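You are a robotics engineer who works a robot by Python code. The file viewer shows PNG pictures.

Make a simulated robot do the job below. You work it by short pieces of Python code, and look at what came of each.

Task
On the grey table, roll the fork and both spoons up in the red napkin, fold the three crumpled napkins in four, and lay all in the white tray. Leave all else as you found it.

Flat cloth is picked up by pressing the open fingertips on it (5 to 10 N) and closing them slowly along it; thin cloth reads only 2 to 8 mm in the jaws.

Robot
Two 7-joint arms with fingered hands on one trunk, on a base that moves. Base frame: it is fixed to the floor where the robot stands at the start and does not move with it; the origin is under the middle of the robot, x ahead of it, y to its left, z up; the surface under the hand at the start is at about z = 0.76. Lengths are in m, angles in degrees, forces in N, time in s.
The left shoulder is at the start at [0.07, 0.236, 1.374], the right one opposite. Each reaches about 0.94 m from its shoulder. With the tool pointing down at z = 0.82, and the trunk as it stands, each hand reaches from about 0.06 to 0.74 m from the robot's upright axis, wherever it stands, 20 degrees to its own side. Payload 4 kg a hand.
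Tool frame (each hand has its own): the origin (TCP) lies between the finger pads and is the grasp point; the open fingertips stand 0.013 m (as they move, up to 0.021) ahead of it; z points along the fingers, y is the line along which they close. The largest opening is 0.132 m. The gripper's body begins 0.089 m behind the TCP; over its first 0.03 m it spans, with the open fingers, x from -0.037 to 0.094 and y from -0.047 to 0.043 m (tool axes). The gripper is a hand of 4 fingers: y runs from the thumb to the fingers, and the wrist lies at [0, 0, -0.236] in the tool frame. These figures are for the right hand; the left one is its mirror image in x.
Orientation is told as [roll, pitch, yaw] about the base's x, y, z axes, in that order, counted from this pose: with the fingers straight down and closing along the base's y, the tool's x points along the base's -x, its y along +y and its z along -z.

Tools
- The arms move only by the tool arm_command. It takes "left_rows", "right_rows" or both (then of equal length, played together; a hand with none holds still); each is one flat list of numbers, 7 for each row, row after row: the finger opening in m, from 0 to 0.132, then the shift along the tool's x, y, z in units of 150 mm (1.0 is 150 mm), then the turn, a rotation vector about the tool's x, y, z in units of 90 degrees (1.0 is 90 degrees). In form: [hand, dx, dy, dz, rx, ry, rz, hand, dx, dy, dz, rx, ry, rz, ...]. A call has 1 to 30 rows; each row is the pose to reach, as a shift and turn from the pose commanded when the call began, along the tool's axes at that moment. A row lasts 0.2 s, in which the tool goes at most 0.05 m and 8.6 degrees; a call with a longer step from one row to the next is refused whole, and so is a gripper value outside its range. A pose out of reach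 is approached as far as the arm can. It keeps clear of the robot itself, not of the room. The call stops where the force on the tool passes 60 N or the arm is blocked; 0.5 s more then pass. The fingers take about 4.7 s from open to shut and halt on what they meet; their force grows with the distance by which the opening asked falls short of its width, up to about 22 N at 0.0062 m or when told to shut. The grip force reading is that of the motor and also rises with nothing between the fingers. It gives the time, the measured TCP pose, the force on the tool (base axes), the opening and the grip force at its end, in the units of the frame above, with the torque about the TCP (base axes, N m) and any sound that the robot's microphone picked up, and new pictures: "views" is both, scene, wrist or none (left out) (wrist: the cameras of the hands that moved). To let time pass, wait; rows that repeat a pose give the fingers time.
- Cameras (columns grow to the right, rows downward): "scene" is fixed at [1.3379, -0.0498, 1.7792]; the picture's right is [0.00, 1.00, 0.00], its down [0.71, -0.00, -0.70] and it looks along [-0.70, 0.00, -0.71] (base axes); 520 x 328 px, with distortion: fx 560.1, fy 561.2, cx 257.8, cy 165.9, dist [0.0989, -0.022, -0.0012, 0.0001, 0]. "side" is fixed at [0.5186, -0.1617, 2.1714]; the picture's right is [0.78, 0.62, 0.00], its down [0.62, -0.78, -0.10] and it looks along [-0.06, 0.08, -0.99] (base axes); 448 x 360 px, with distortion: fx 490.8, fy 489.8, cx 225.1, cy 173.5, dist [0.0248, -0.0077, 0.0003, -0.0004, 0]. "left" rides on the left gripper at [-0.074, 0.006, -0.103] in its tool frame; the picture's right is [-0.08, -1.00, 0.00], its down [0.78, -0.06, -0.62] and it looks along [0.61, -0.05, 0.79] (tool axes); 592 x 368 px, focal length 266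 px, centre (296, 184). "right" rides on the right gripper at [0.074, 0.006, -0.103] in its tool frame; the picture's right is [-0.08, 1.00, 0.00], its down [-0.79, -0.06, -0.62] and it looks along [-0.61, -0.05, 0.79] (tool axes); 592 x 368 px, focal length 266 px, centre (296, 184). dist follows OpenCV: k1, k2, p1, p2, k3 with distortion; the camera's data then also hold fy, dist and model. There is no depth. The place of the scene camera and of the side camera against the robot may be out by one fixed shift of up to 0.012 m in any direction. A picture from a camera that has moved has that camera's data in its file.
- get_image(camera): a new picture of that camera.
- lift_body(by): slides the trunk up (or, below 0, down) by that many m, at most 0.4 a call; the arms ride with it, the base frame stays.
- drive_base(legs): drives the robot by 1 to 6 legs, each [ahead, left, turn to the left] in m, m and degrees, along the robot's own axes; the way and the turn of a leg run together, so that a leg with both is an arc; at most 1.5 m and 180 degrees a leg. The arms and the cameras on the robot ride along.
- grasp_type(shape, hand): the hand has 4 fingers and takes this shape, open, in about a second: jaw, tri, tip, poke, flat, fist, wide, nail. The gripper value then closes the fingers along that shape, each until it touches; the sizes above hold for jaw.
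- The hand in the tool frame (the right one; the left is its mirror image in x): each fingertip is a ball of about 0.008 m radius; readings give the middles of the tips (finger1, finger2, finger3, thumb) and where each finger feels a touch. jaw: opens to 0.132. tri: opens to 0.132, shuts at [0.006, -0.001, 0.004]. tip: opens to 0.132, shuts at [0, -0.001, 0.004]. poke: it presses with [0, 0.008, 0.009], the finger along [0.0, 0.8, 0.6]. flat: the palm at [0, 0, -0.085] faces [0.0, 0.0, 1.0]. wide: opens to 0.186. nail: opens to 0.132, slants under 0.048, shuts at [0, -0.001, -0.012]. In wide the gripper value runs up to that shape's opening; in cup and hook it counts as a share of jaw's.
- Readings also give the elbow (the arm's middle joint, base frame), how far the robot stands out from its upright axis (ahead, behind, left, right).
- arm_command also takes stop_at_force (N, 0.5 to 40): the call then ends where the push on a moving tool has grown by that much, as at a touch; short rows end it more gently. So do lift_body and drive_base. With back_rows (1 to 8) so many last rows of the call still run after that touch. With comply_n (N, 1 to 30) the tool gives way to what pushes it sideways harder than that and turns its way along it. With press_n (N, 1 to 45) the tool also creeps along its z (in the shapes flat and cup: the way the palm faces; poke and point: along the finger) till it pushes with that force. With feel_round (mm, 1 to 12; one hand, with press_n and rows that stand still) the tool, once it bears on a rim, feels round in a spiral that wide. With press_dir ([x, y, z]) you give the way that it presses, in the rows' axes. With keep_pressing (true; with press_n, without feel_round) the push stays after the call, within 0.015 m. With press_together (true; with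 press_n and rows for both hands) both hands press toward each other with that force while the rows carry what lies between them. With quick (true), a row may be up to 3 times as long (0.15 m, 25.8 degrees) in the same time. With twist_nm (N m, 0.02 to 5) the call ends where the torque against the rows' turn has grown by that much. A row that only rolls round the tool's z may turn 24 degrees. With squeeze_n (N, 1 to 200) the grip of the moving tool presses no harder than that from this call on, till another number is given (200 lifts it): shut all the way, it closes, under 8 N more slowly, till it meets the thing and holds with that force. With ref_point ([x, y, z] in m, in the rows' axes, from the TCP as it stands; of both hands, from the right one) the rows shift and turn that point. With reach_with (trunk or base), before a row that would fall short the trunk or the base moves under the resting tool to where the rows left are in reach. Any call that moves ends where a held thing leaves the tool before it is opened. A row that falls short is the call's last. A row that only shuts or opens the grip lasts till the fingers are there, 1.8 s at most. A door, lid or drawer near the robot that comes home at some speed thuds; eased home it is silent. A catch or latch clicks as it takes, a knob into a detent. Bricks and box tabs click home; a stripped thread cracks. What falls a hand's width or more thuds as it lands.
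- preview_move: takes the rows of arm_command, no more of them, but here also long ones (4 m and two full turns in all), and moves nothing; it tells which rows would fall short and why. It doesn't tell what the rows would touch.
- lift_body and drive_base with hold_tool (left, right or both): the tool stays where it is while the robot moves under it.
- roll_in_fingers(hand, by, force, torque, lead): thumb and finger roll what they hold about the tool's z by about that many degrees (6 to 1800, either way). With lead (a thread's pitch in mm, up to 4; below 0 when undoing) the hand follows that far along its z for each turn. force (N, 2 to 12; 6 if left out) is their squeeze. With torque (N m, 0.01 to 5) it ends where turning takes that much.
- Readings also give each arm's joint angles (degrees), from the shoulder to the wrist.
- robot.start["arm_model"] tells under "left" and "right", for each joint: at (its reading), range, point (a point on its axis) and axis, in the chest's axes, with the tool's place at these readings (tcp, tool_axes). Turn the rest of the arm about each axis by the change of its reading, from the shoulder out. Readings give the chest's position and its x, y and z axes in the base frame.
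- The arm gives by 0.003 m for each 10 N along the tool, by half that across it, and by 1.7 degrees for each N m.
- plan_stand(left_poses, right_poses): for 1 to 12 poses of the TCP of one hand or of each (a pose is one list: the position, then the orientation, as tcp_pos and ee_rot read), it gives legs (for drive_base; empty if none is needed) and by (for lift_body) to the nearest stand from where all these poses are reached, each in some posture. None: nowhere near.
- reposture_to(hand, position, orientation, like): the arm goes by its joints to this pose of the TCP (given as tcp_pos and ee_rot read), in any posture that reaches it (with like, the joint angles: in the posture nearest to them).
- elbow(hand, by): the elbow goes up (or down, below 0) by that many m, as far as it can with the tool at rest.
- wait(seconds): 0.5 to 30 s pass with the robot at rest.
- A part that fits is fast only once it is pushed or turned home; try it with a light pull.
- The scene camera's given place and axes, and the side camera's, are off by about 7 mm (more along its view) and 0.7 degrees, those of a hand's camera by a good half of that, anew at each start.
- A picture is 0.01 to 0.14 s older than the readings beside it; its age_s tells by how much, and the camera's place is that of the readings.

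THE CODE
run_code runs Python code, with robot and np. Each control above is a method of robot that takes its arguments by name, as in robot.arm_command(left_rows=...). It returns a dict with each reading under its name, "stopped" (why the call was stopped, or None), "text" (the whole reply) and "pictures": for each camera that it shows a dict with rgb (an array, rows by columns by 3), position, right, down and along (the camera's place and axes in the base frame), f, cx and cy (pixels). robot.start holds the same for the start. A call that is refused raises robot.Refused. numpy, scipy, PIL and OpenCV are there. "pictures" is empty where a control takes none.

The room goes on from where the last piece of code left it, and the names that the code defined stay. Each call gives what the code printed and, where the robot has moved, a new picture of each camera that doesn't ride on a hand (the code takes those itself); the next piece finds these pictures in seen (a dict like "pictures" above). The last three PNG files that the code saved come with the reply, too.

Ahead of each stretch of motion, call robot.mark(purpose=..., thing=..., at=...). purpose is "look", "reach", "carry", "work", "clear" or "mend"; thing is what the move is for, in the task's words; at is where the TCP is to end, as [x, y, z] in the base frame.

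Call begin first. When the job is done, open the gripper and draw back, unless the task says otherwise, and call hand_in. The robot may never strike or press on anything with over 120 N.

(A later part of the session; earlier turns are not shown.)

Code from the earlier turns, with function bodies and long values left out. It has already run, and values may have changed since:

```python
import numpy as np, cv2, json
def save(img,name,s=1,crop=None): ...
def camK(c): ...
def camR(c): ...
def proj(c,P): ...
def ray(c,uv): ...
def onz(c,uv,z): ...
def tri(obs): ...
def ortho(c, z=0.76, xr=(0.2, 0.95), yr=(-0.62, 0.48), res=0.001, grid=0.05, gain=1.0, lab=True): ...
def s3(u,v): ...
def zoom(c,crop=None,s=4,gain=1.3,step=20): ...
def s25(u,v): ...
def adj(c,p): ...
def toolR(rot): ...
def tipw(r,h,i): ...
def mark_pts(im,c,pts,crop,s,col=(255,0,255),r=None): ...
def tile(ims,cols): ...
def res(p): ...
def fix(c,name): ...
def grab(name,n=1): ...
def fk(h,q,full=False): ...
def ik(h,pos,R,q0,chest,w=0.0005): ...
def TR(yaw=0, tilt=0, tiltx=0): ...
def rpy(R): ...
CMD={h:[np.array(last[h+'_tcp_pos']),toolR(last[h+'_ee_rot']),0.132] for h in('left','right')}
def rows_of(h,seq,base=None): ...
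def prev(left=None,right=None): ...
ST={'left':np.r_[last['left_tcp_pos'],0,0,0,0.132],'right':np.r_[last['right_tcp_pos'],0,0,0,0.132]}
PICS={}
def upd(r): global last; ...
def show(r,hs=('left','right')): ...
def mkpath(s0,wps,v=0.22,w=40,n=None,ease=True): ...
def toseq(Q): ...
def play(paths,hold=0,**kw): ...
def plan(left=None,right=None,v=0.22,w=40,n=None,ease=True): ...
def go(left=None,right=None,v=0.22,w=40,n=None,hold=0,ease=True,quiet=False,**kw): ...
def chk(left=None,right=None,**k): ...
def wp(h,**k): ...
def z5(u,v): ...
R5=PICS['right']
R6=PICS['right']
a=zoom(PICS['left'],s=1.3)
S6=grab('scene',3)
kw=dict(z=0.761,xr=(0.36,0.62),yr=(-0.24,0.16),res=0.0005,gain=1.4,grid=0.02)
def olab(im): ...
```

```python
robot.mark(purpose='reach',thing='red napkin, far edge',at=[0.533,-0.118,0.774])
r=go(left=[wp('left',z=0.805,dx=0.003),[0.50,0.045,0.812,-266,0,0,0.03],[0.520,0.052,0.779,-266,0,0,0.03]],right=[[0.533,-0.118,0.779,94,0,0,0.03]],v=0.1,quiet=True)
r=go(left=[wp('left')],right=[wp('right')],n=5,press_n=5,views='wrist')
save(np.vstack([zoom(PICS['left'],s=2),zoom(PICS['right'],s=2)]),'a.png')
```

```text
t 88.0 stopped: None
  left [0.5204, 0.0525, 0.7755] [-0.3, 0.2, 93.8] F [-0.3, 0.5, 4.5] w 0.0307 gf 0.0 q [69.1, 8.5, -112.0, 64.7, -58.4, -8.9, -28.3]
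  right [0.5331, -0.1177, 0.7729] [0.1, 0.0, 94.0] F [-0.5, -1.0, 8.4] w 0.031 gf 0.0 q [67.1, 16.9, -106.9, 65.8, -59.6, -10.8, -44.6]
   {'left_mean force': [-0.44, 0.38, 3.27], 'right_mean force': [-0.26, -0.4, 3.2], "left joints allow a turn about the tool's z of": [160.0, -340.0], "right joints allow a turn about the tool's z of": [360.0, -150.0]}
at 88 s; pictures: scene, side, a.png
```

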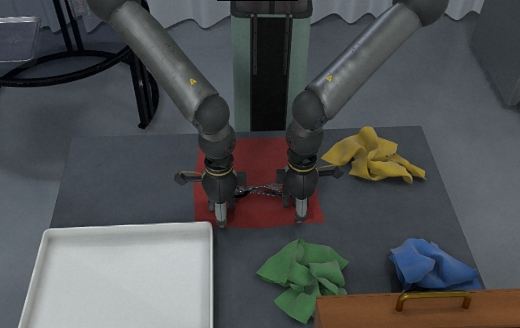

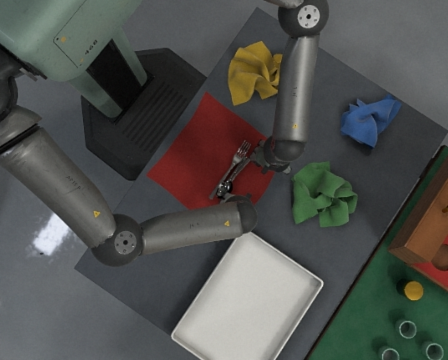

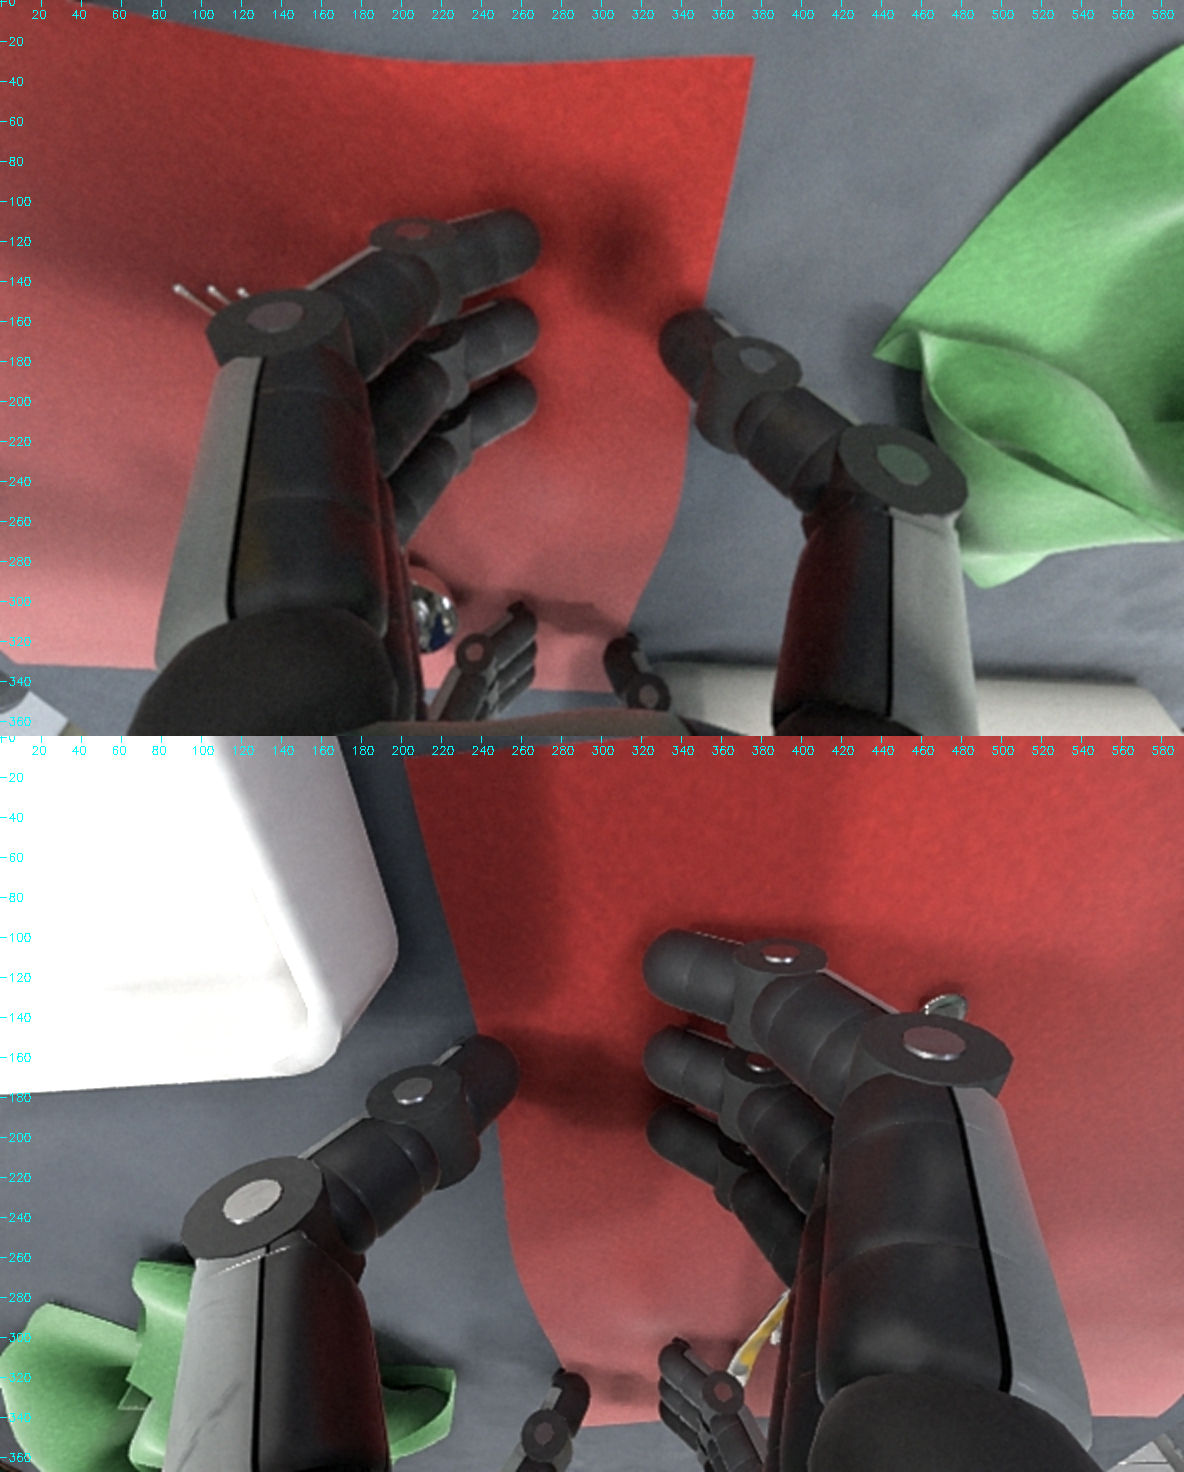

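```python
def pinch(hs,shift=None,press=5,rate=0.005,extra=4,**kw):
    # shift: per hand, the total xy way of the TCP while the fingers shut
    n=int(np.ceil(max(ST[h][6] for h in hs)/rate)); ps={}
    for h in hs:
        Q=np.tile(ST[h],(n+extra,1)); Q[:,:3]=CMD[h][0]
        u=np.minimum(np.arange(1,n+extra+1)/n,1)
        Q[:,6]=ST[h][6]*(1-u)
        if shift and h in shift: Q[:,:len(shift[h])]+=u[:,None]*np.array(shift[h])
        ps[h]=Q
    if press: kw['press_n']=press
    r=play(ps,**kw); show(r,hs); return r
def both(s=2,crop=None): 
    save(np.vstack([zoom(PICS['left'],crop,s),zoom(PICS['right'],crop,s)]),'a.png')
robot.mark(purpose='work',thing='red napkin, far edge',at=[0.518,-0.118,0.774])
r=pinch(['left','right'],{'left':(-0.014,-0.001),'right':(-0.014,-0.001)},press=5,views='wrist')
both()
```

```text
t 90.5 stopped: None
  left [0.5073, 0.0504, 0.7759] [0.2, 0.2, 94.4] F [1.4, -0.5, 5.8] w 0.0 gf 21.8 q [68.8, 9.4, -111.5, 67.7, -59.1, -10.2, -26.2]
  right [0.5212, -0.1183, 0.7749] [-0.2, -0.2, 94.0] F [0.9, 0.5, 8.0] w 0.0 gf 22.1 q [66.9, 18.8, -106.7, 70.1, -59.6, -12.8, -42.8]
   {'left_mean force': [0.54, -0.33, 6.84], 'right_mean force': [-0.51, 0.49, 6.36], "left joints allow a turn about the tool's z of": [170.0, -350.0], "right joints allow a turn about the tool's z of": [360.0, -150.0]}
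at 91 s; pictures: scene, side, a.png
```

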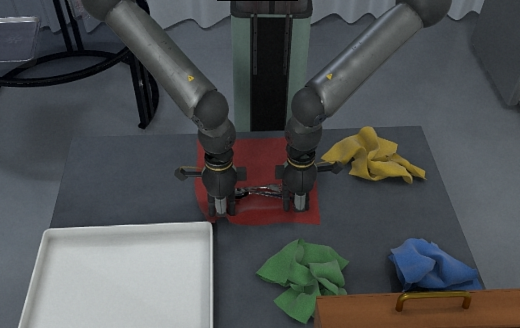

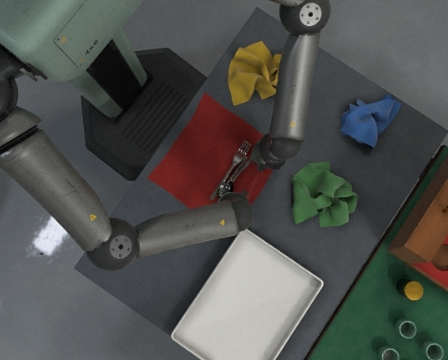

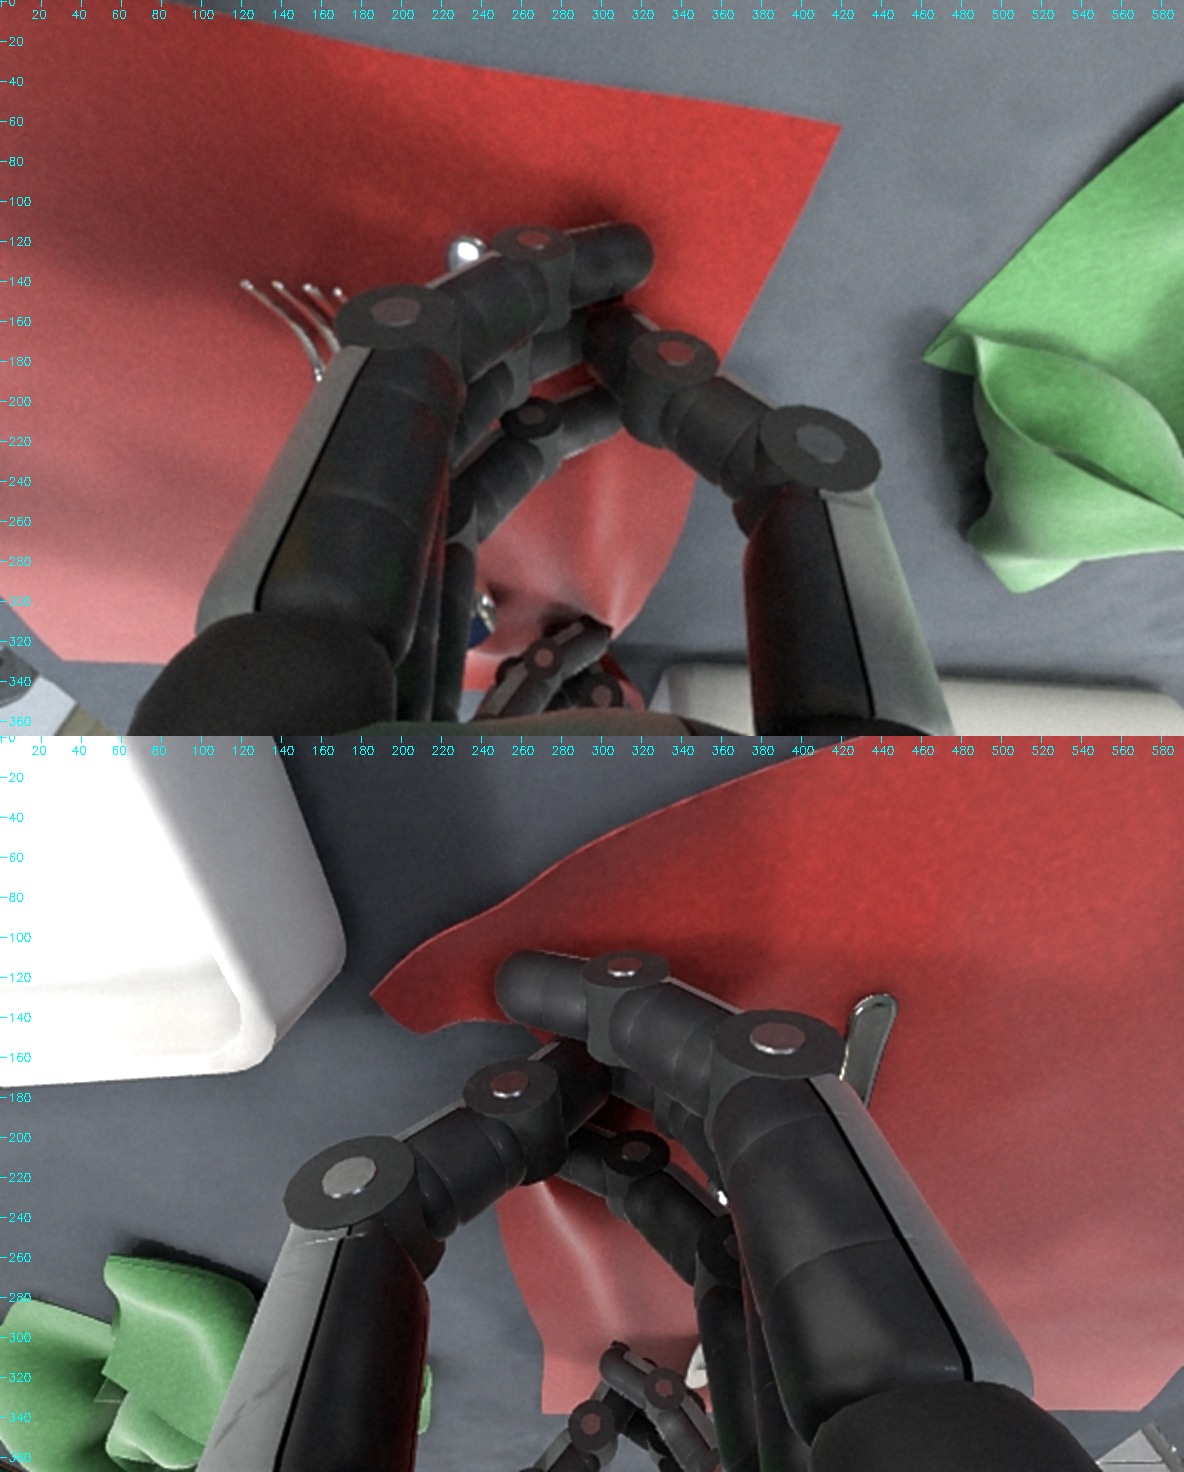

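```python
print(r['left_fingertips'],r['right_fingertips'])
r=go(left=[wp('left',z=0.80,dx=-0.004)],right=[wp('right',z=0.80,dx=-0.004)],v=0.05,views='wrist')
both()
save(zoom(grab('scene',3),(180,140,340,250),7,1.5,10),'c.png')
```

```text
[[-0.0227, -0.0046, 0.001], [-0.0002, 0.0084, 0.0064], [0.0236, -0.0039, 0.0], [-0.0001, -0.0032, 0.0021]] [[0.0231, -0.0086, 0.0002], [-0.0005, 0.0082, 0.0076], [-0.0229, -0.0071, 0.0025], [-0.0004, -0.0019, 0.0007]]
t 94.1 stopped: None
  left [0.5019, 0.0511, 0.798] [0.2, -0.3, 93.8] F [0.0, -0.1, -0.2] w 0.0 gf 3.0 q [70.8, 11.1, -110.4, 72.9, -61.9, -11.3, -23.7]
  right [0.5156, -0.1189, 0.797] [0.4, 0.3, 94.0] F [-0.3, 0.1, -0.1] w 0.0 gf 13.6 q [68.7, 20.3, -105.5, 74.7, -63.0, -13.4, -40.0]
   {"left joints allow a turn about the tool's z of": [170.0, -220.0], "right joints allow a turn about the tool's z of": [230.0, -150.0]}
at 95 s; pictures: scene, side, a.png, c.png
```

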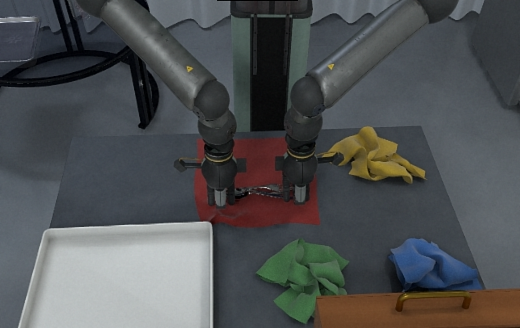

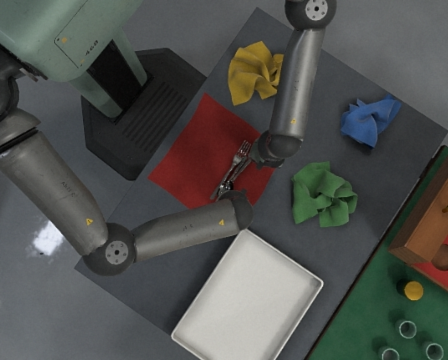

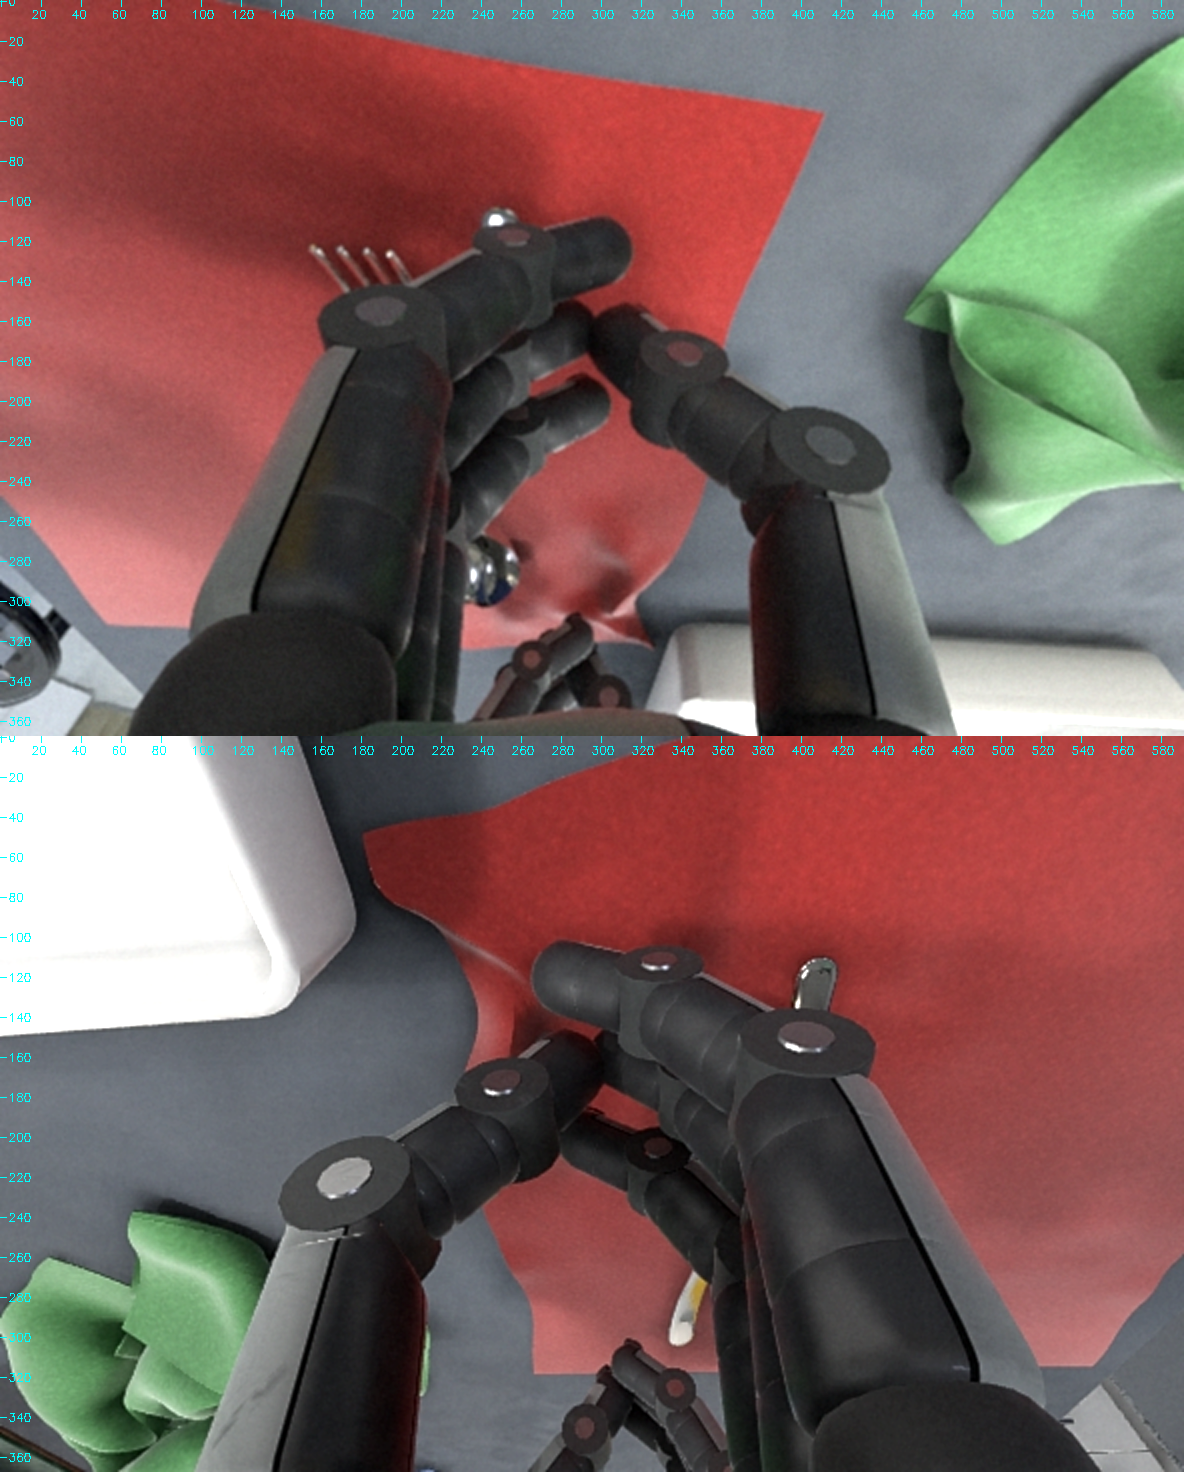

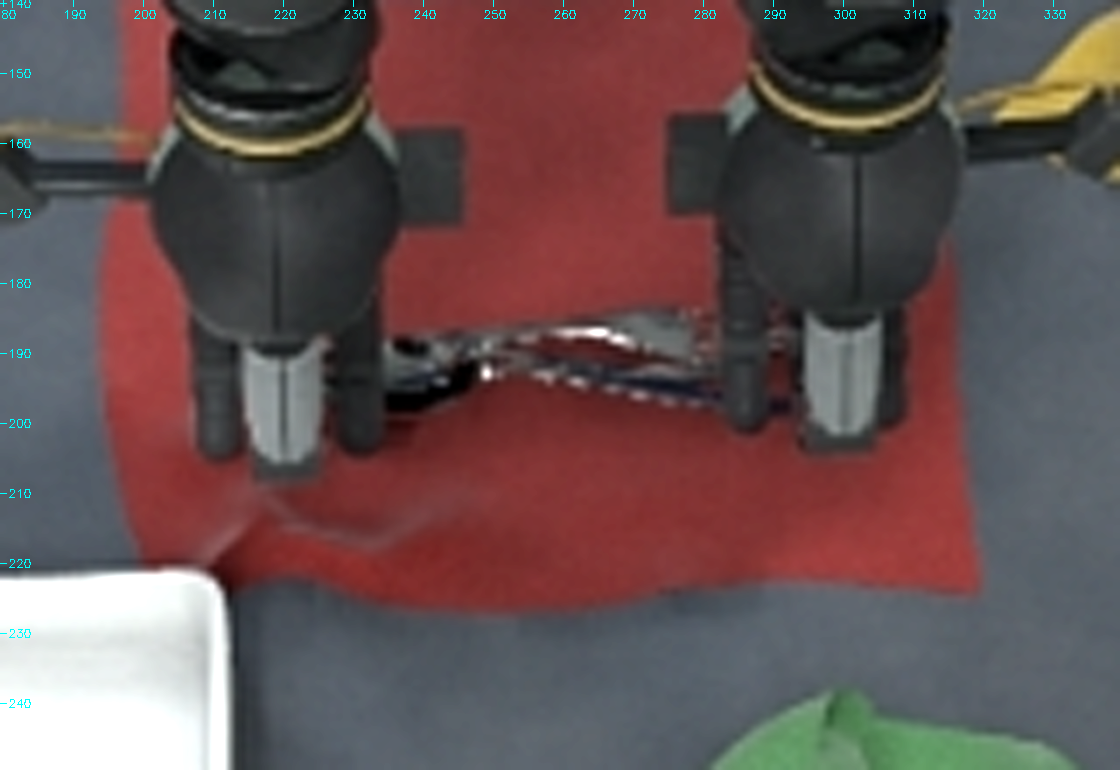

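```python
def ortho2(c,z,xr,yr,res=0.0005,gain=1.4,grid=0.02,every=2):
    im=ortho(c,z,xr,yr,res,grid,gain,lab=False)
    for x in np.arange(np.ceil(xr[0]/grid/every)*grid*every,xr[1],grid*every):
        cv2.putText(im,'%.2f'%x,(2,int(round((x-xr[0])/res))+4),0,0.42,(0,255,255),1)
    for y in np.arange(np.ceil(yr[0]/grid/every)*grid*every,yr[1],grid*every):
        cv2.putText(im,'%.2f'%y,(int(round((y-yr[0])/res))-18,12),0,0.42,(0,255,255),1)
    return im
def quad(xr,yr,z=0.761,res=0.0005,cams=('right','left','scene','side'),name='a.png',cols=2,new=True,**k):
    ims=[]
    for n in cams:
        if new: PICS[n]=grab(n,1 if n in('left','right') else 3)
        ims.append(ortho2(PICS[n],z,xr,yr,res,**k))
    save(tile(ims,cols),name)
quad((0.36,0.62),(-0.24,0.16))
```

```text
at 95 s; pictures: a.png
```

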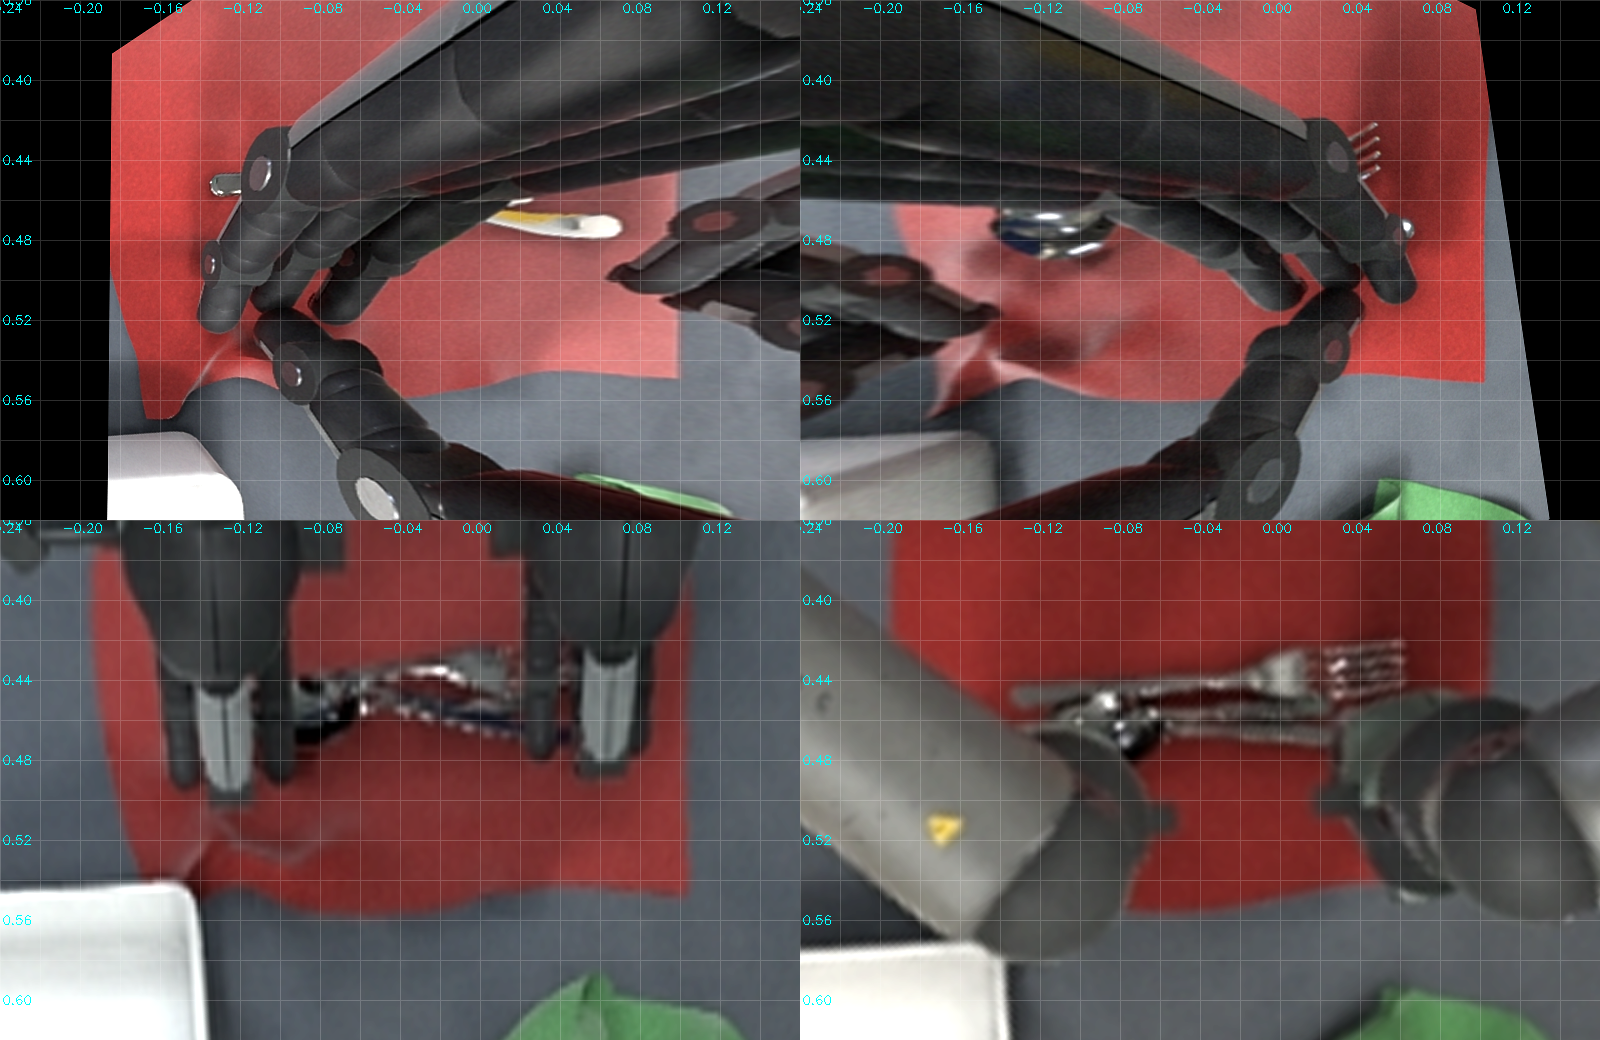

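```python
robot.mark(purpose='mend',thing='red napkin, far corners',at=[0.531,-0.128,0.774])
Lw=[[0.515,0.058,0.805,-215,0,0,0.05],[0.520,0.0575,0.779,-190,0,0,0.05]]
Rw=[[0.527,-0.128,0.805,37,0,0,0.05],[0.531,-0.128,0.779,12,0,0,0.05]]
chk(Lw,Rw)
r=go(left=Lw,right=Rw,v=0.08,squeeze_n=12)
r=go(left=[wp('left')],right=[wp('right')],n=5,press_n=7,views='wrist')
a=np.vstack([zoom(PICS['left'],None,1.5),zoom(PICS['right'],None,1.5)])
save(a,'a.png')
```

```text
13 rows: ['every row is in reach']
t 98.3 stopped: None
  left [0.5208, 0.0573, 0.7791] [-0.1, 0.3, 170.1] F [-0.1, -0.5, -0.1] w 0.0498 gf 0.2 q [60.3, 11.8, -93.2, 63.2, -67.4, -21.9, 37.9]
  right [0.5314, -0.1276, 0.7787] [-0.2, -0.2, 12.1] F [-0.3, 0.2, 0.5] w 0.0504 gf 0.2 q [57.9, 20.6, -87.6, 66.1, -68.1, -23.6, 28.2]
   {"left joints allow a turn about the tool's z of": [240.0, -270.0], "right joints allow a turn about the tool's z of": [310.0, -230.0]}
t 99.8 stopped: None
  left [0.5197, 0.0571, 0.7756] [0.2, -0.1, 170.0] F [-1.1, 0.6, 7.7] w 0.0499 gf 0.0 q [60.0, 11.3, -93.3, 61.7, -67.0, -21.1, 36.8]
  right [0.5308, -0.1277, 0.7728] [0.2, 0.1, 12.2] F [-1.1, -0.7, 7.6] w 0.0507 gf 0.1 q [57.6, 20.0, -87.8, 64.2, -67.3, -22.7, 26.8]
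   {'left_mean force': [-0.75, 0.22, 6.42], 'right_mean force': [-0.51, -0.07, 4.68], "left joints allow a turn about the tool's z of": [240.0, -270.0], "right joints allow a turn about the tool's z of": [300.0, -230.0]}
at 100 s; pictures: scene, side, a.png
```

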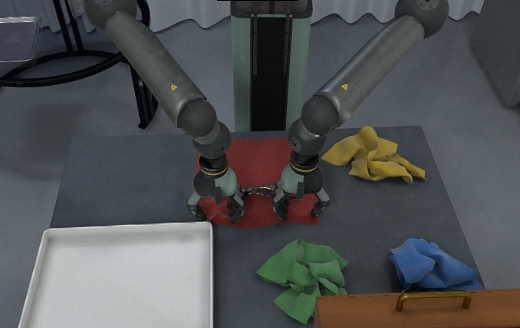

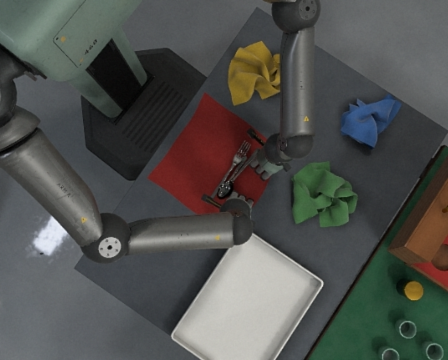

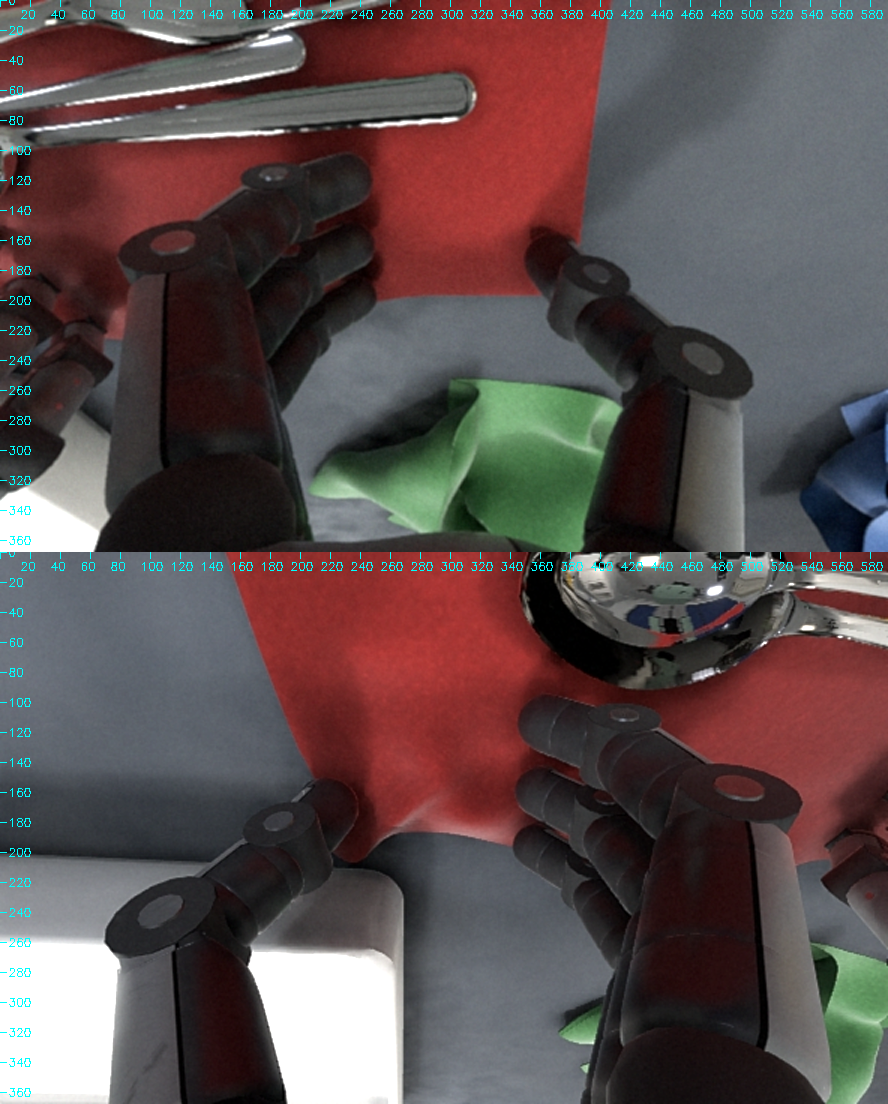

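```python
def cop(r,h):
    F=np.array(r[h+'_contact_force']); M=np.array(r[h+'_ft_torque']); R=toolR(r[h+'_ee_rot'])
    rz=-0.013; px=(rz*F[0]-M[1])/F[2]; py=(M[0]+rz*F[1])/F[2]
    return (R.T@np.array([px,py,0])).round(3)[:2]
for h in('left','right'): print(h,r[h+'_ft_torque'],cop(r,h),r[h+'_fingertips'])
```

```text
left [-0.05, -0.09, -0.02] [0.015 0.005] [[-0.0232, 0.033, 0.0055], [0.0, 0.0335, 0.0053], [0.0228, 0.0316, 0.0054], [0.0007, -0.0353, 0.0044]]
right [0.08, -0.12, 0.03] [-0.02   0.008] [[0.0233, 0.0329, 0.0054], [-0.0001, 0.0329, 0.0056], [-0.0235, 0.0326, 0.0046], [0.0001, -0.0354, 0.0034]]
at 100 s; pictures: none, as the robot has not moved
```

```python
def yhat(h): return TR(*ST[h][3:6])[:,1]
r=pinch(['left','right'],{h:yhat(h)[:2]*0.017 for h in('left','right')},press=7,rate=0.004,extra=4,views='wrist')
both()
print(r['left_fingertips'],r['right_fingertips'])
```

```text
t 103.7 stopped: None
  left [0.517, 0.0397, 0.7751] [-0.1, 0.2, 170.1] F [0.2, -1.5, 4.4] w 0.0037 gf 12.1 q [59.7, 9.1, -93.3, 60.7, -67.2, -22.1, 38.0]
  right [0.5274, -0.1117, 0.7721] [0.0, -0.3, 11.7] F [-1.4, -0.6, 8.0] w 0.0062 gf 12.2 q [57.1, 18.4, -87.6, 64.5, -67.4, -24.2, 28.8]
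   {'left_mean force': [-0.09, -1.18, 6.41], 'right_mean force': [-0.76, -0.95, 8.45], "left joints allow a turn about the tool's z of": [240.0, -260.0], "right joints allow a turn about the tool's z of": [290.0, -230.0]}
[[-0.0229, 0.0185, 0.0037], [-0.0004, 0.006, 0.0049], [0.0225, -0.0001, 0.0025], [0.0, -0.0063, 0.0021]] [[0.0234, 0.0058, 0.0028], [0.0003, 0.0114, 0.0036], [-0.0229, 0.0052, 0.0028], [0.0002, -0.0079, -0.0003]]
at 104 s; pictures: scene, side, a.png
```

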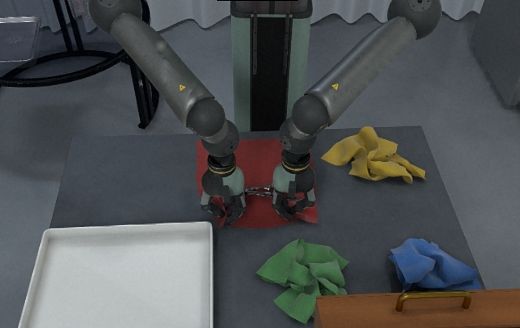

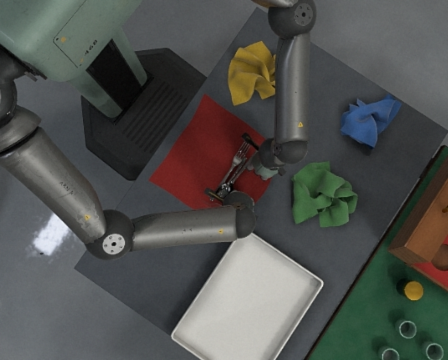

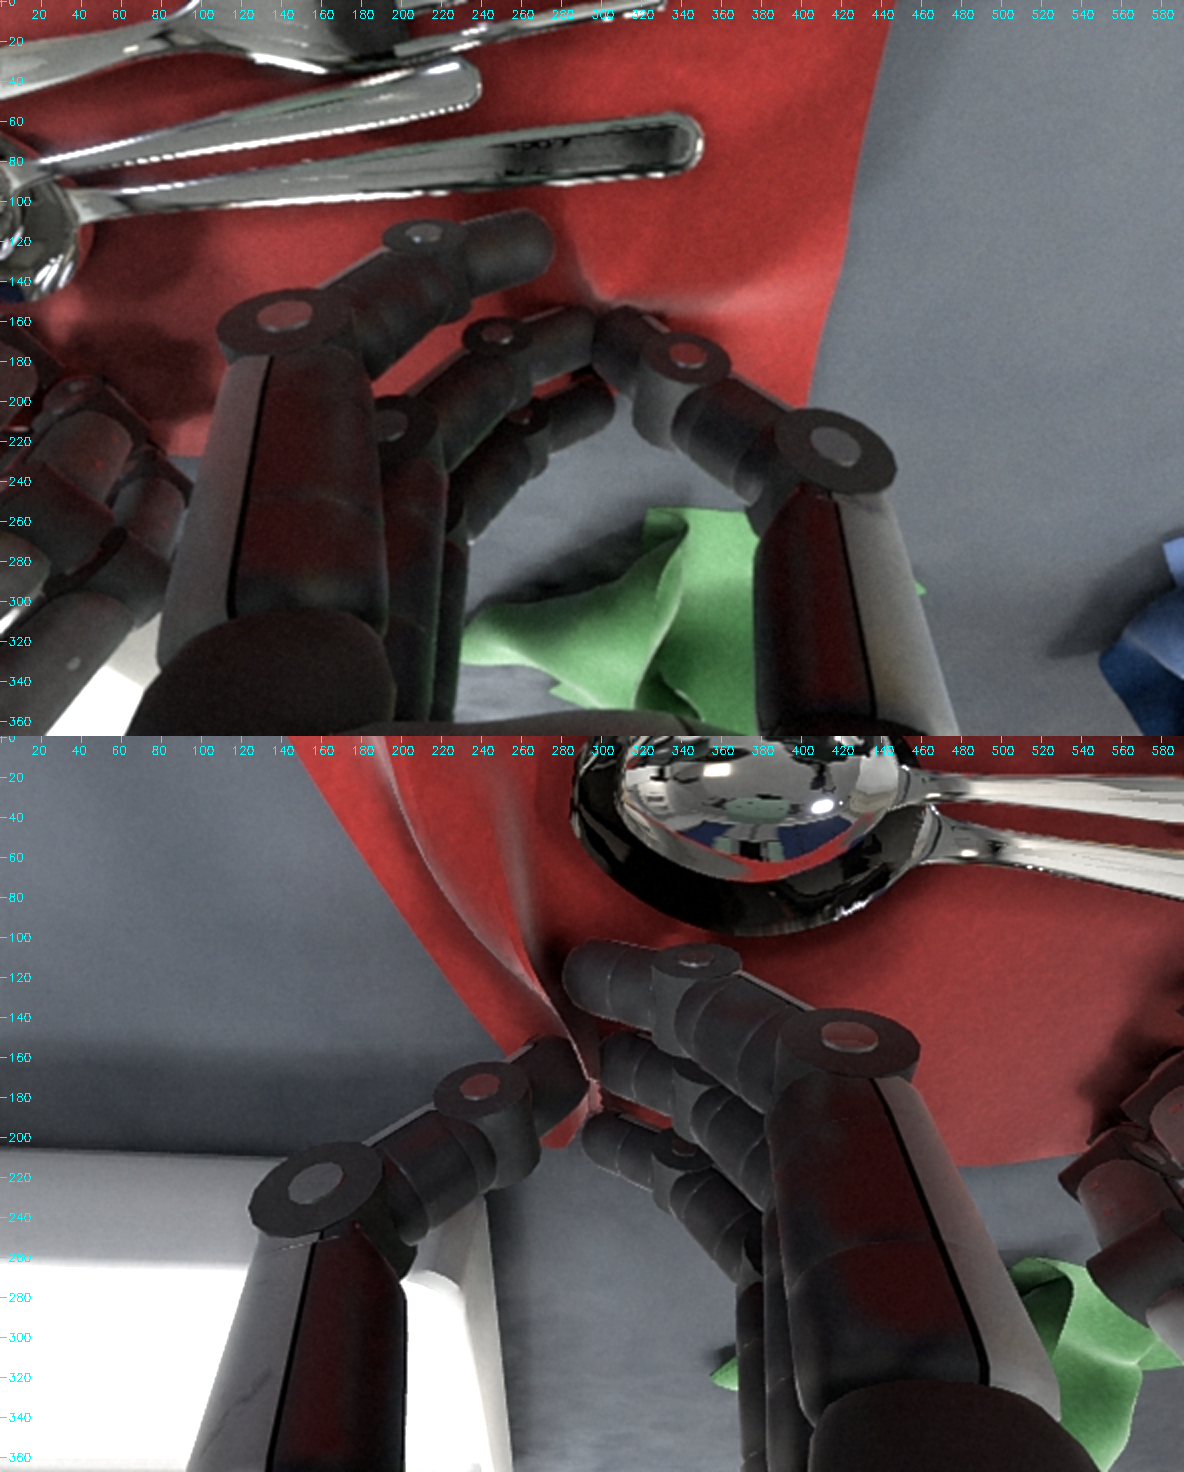

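```python
def lean(yaw,a):
    # a>0: wrist leans to the thumb's side, so the thumb stands lower
    t=np.array([np.sin(np.radians(yaw)),-np.cos(np.radians(yaw))]); return [yaw,a*t[0],-a*t[1]]
robot.mark(purpose='mend',thing='red napkin, far left corner',at=[0.521,0.052,0.775])
r=go(left=[wp('left',z=0.785,g=0.05),[0.521,0.05,0.786]+lean(-196,3)+[0.05]],v=0.05,n=9,views='wrist')
save(zoom(PICS['left'],None,2),'a.png')
save(ortho2(PICS['left'],0.761,(0.44,0.6),(-0.04,0.16),0.0003,grid=0.01),'b.png')
```

```text
t 106.5 stopped: None
  left [0.5206, 0.0514, 0.7838] [3.2, -0.2, 163.9] F [0.0, -0.4, -0.3] w 0.0506 gf 0.1 q [60.7, 12.7, -92.9, 63.4, -66.4, -18.4, 30.7]
   {"left joints allow a turn about the tool's z of": [230.0, -270.0]}
at 106 s; pictures: scene, side, a.png, b.png
```

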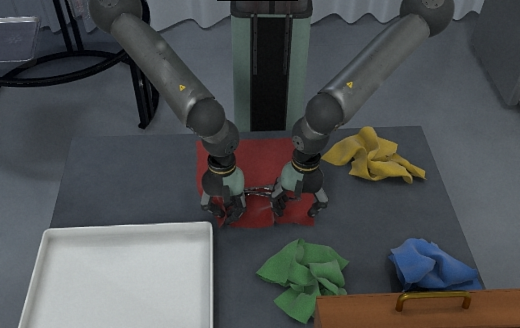

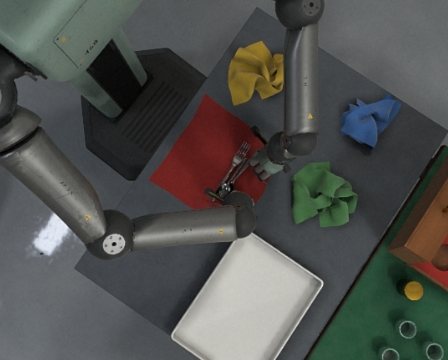

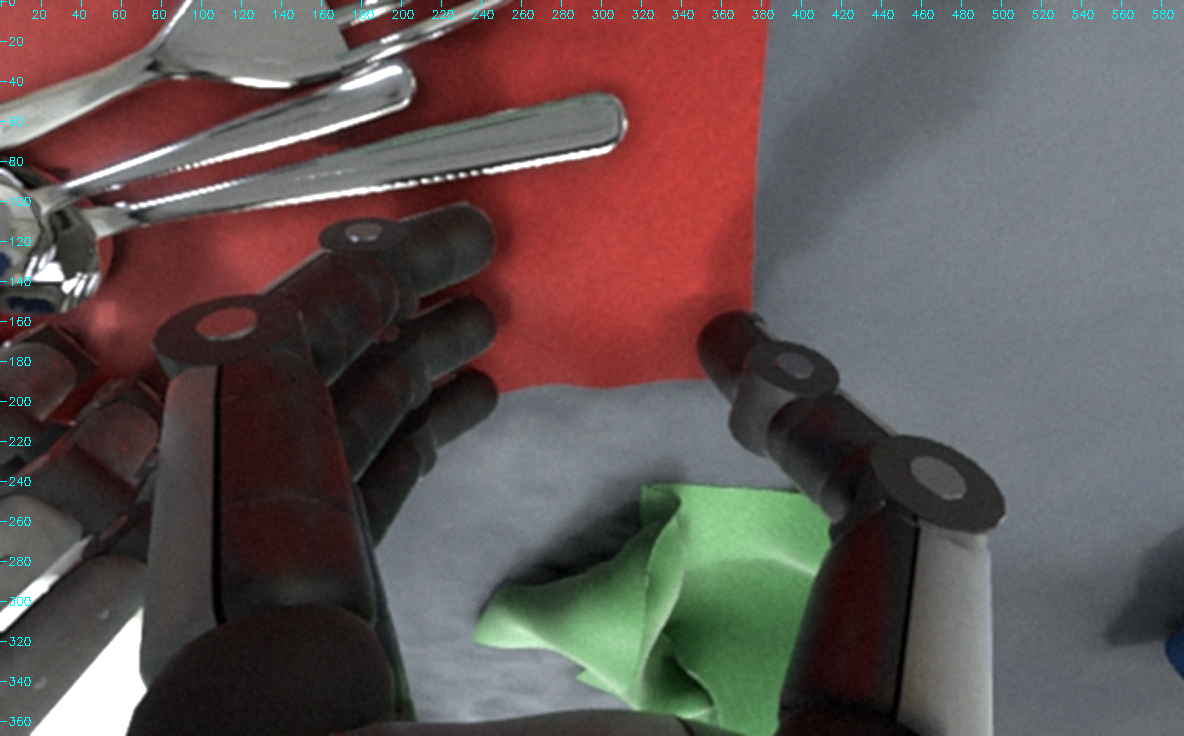

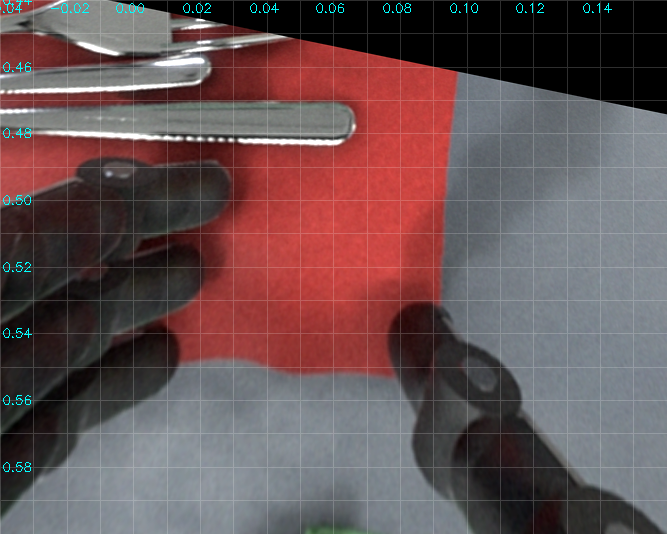

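```python
r=go(left=[wp('left',z=0.778,y=0.047,x=0.521)],v=0.04,quiet=True)
r=go(left=[wp('left')],n=5,press_n=7); print(cop(r,'left'))
r=pinch(['left'],{'left':yhat('left')[:2]*0.018},press=7,rate=0.004,extra=4,views='wrist'); print(cop(r,'left'),r['left_fingertips'])
save(zoom(PICS['left'],None,2),'a.png')
```

```text
t 109.0 stopped: None
  left [0.5214, 0.0468, 0.7768] [2.4, 0.0, 163.9] F [-1.4, -0.1, 7.0] w 0.0504 gf 0.0 q [60.3, 11.1, -93.4, 61.2, -65.7, -18.9, 30.2]
   {'left_mean force': [-1.45, 0.38, 7.71], 'right_mean force': [-0.84, -0.7, 8.07], "left joints allow a turn about the tool's z of": [230.0, -260.0]}
[ 0.001 -0.048]
t 112.5 stopped: None
  left [0.5159, 0.0293, 0.7742] [3.7, 0.0, 164.0] F [-0.4, 1.1, 7.3] w 0.0075 gf 11.7 q [59.5, 9.6, -93.0, 60.3, -65.1, -18.6, 30.3]
   {'left_mean force': [0.03, 0.83, 6.15], 'right_mean force': [-1.09, -0.69, 7.94], "left joints allow a turn about the tool's z of": [240.0, -250.0]}
[-0.    -0.004] [[-0.0231, 0.0053, 0.0029], [-0.0006, 0.0098, 0.004], [0.0227, 0.006, 0.003], [-0.0005, -0.0082, 0.0011]]
at 113 s; pictures: scene, side, a.png
```

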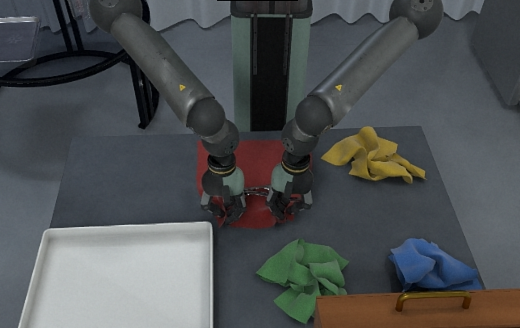

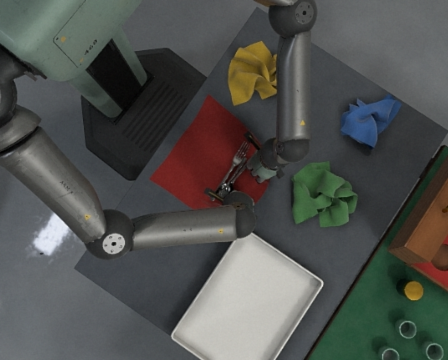

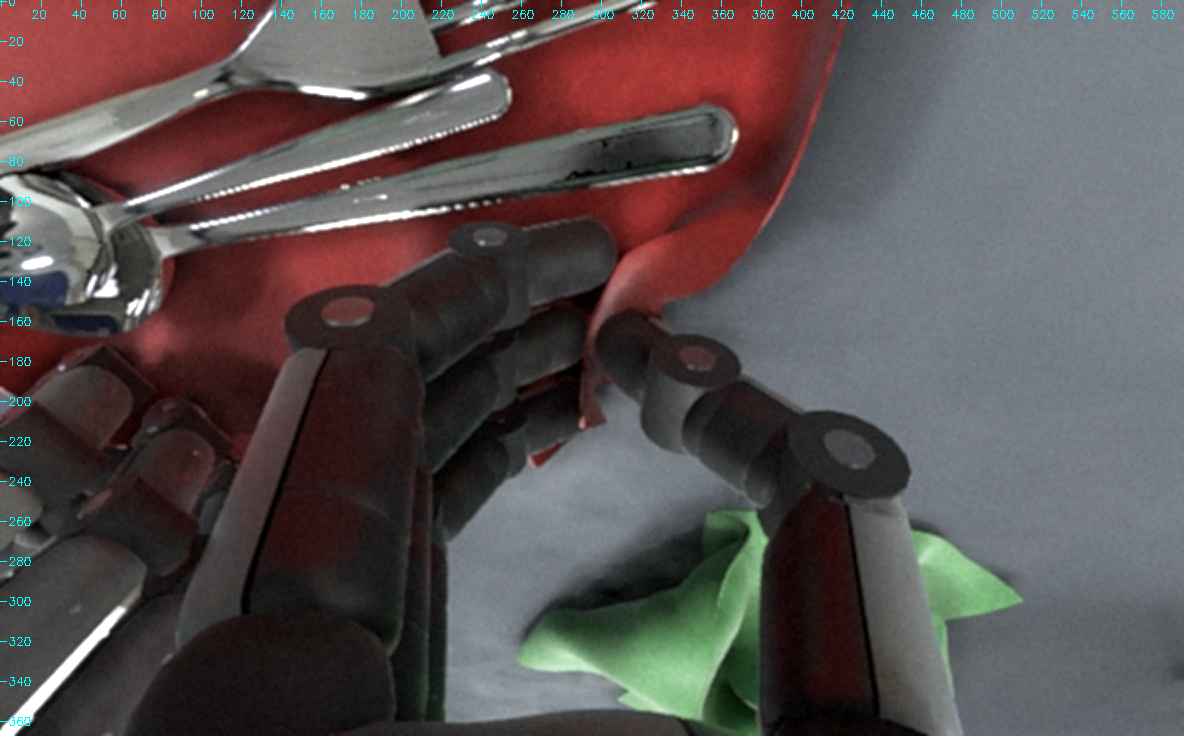

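```python
robot.mark(purpose='work',thing='red napkin, fold the edge over the cutlery',at=[0.425,-0.117,0.797])
Lw=[[0.505,0.036,0.80,-190,-4,0,0],[0.478,0.043,0.82,-183,-14,0,0]]
Rw=[[0.514,-0.114,0.80,9,-4,0,0],[0.486,-0.117,0.82,6,-14,0,0]]
r=go(left=Lw,right=Rw,v=0.06,w=20,views='wrist')
both()
def sc(crop=(170,120,350,250),s=6,name='c.png'):
    PICS['scene']=grab('scene',3); im=zoom(PICS['scene'],crop,s,1.6,10)
    if name: save(im,name)
    return im
sc()
```

```text
t 114.6 stopped: None
  left [0.4781, 0.0428, 0.8171] [-0.8, 13.9, 177.0] F [-0.1, -1.5, -0.2] w 0.0013 gf 12.1 q [57.4, 19.3, -92.4, 90.1, -68.5, -43.5, 60.2]
  right [0.486, -0.117, 0.8179] [-1.4, -13.7, 6.2] F [-0.4, 1.7, 0.5] w 0.0042 gf 11.8 q [53.9, 31.1, -86.9, 95.4, -65.7, -43.5, 47.3]
   {"left joints allow a turn about the tool's z of": [260.0, -300.0], "right joints allow a turn about the tool's z of": [320.0, -250.0]}
at 115 s; pictures: scene, side, a.png, c.png
```

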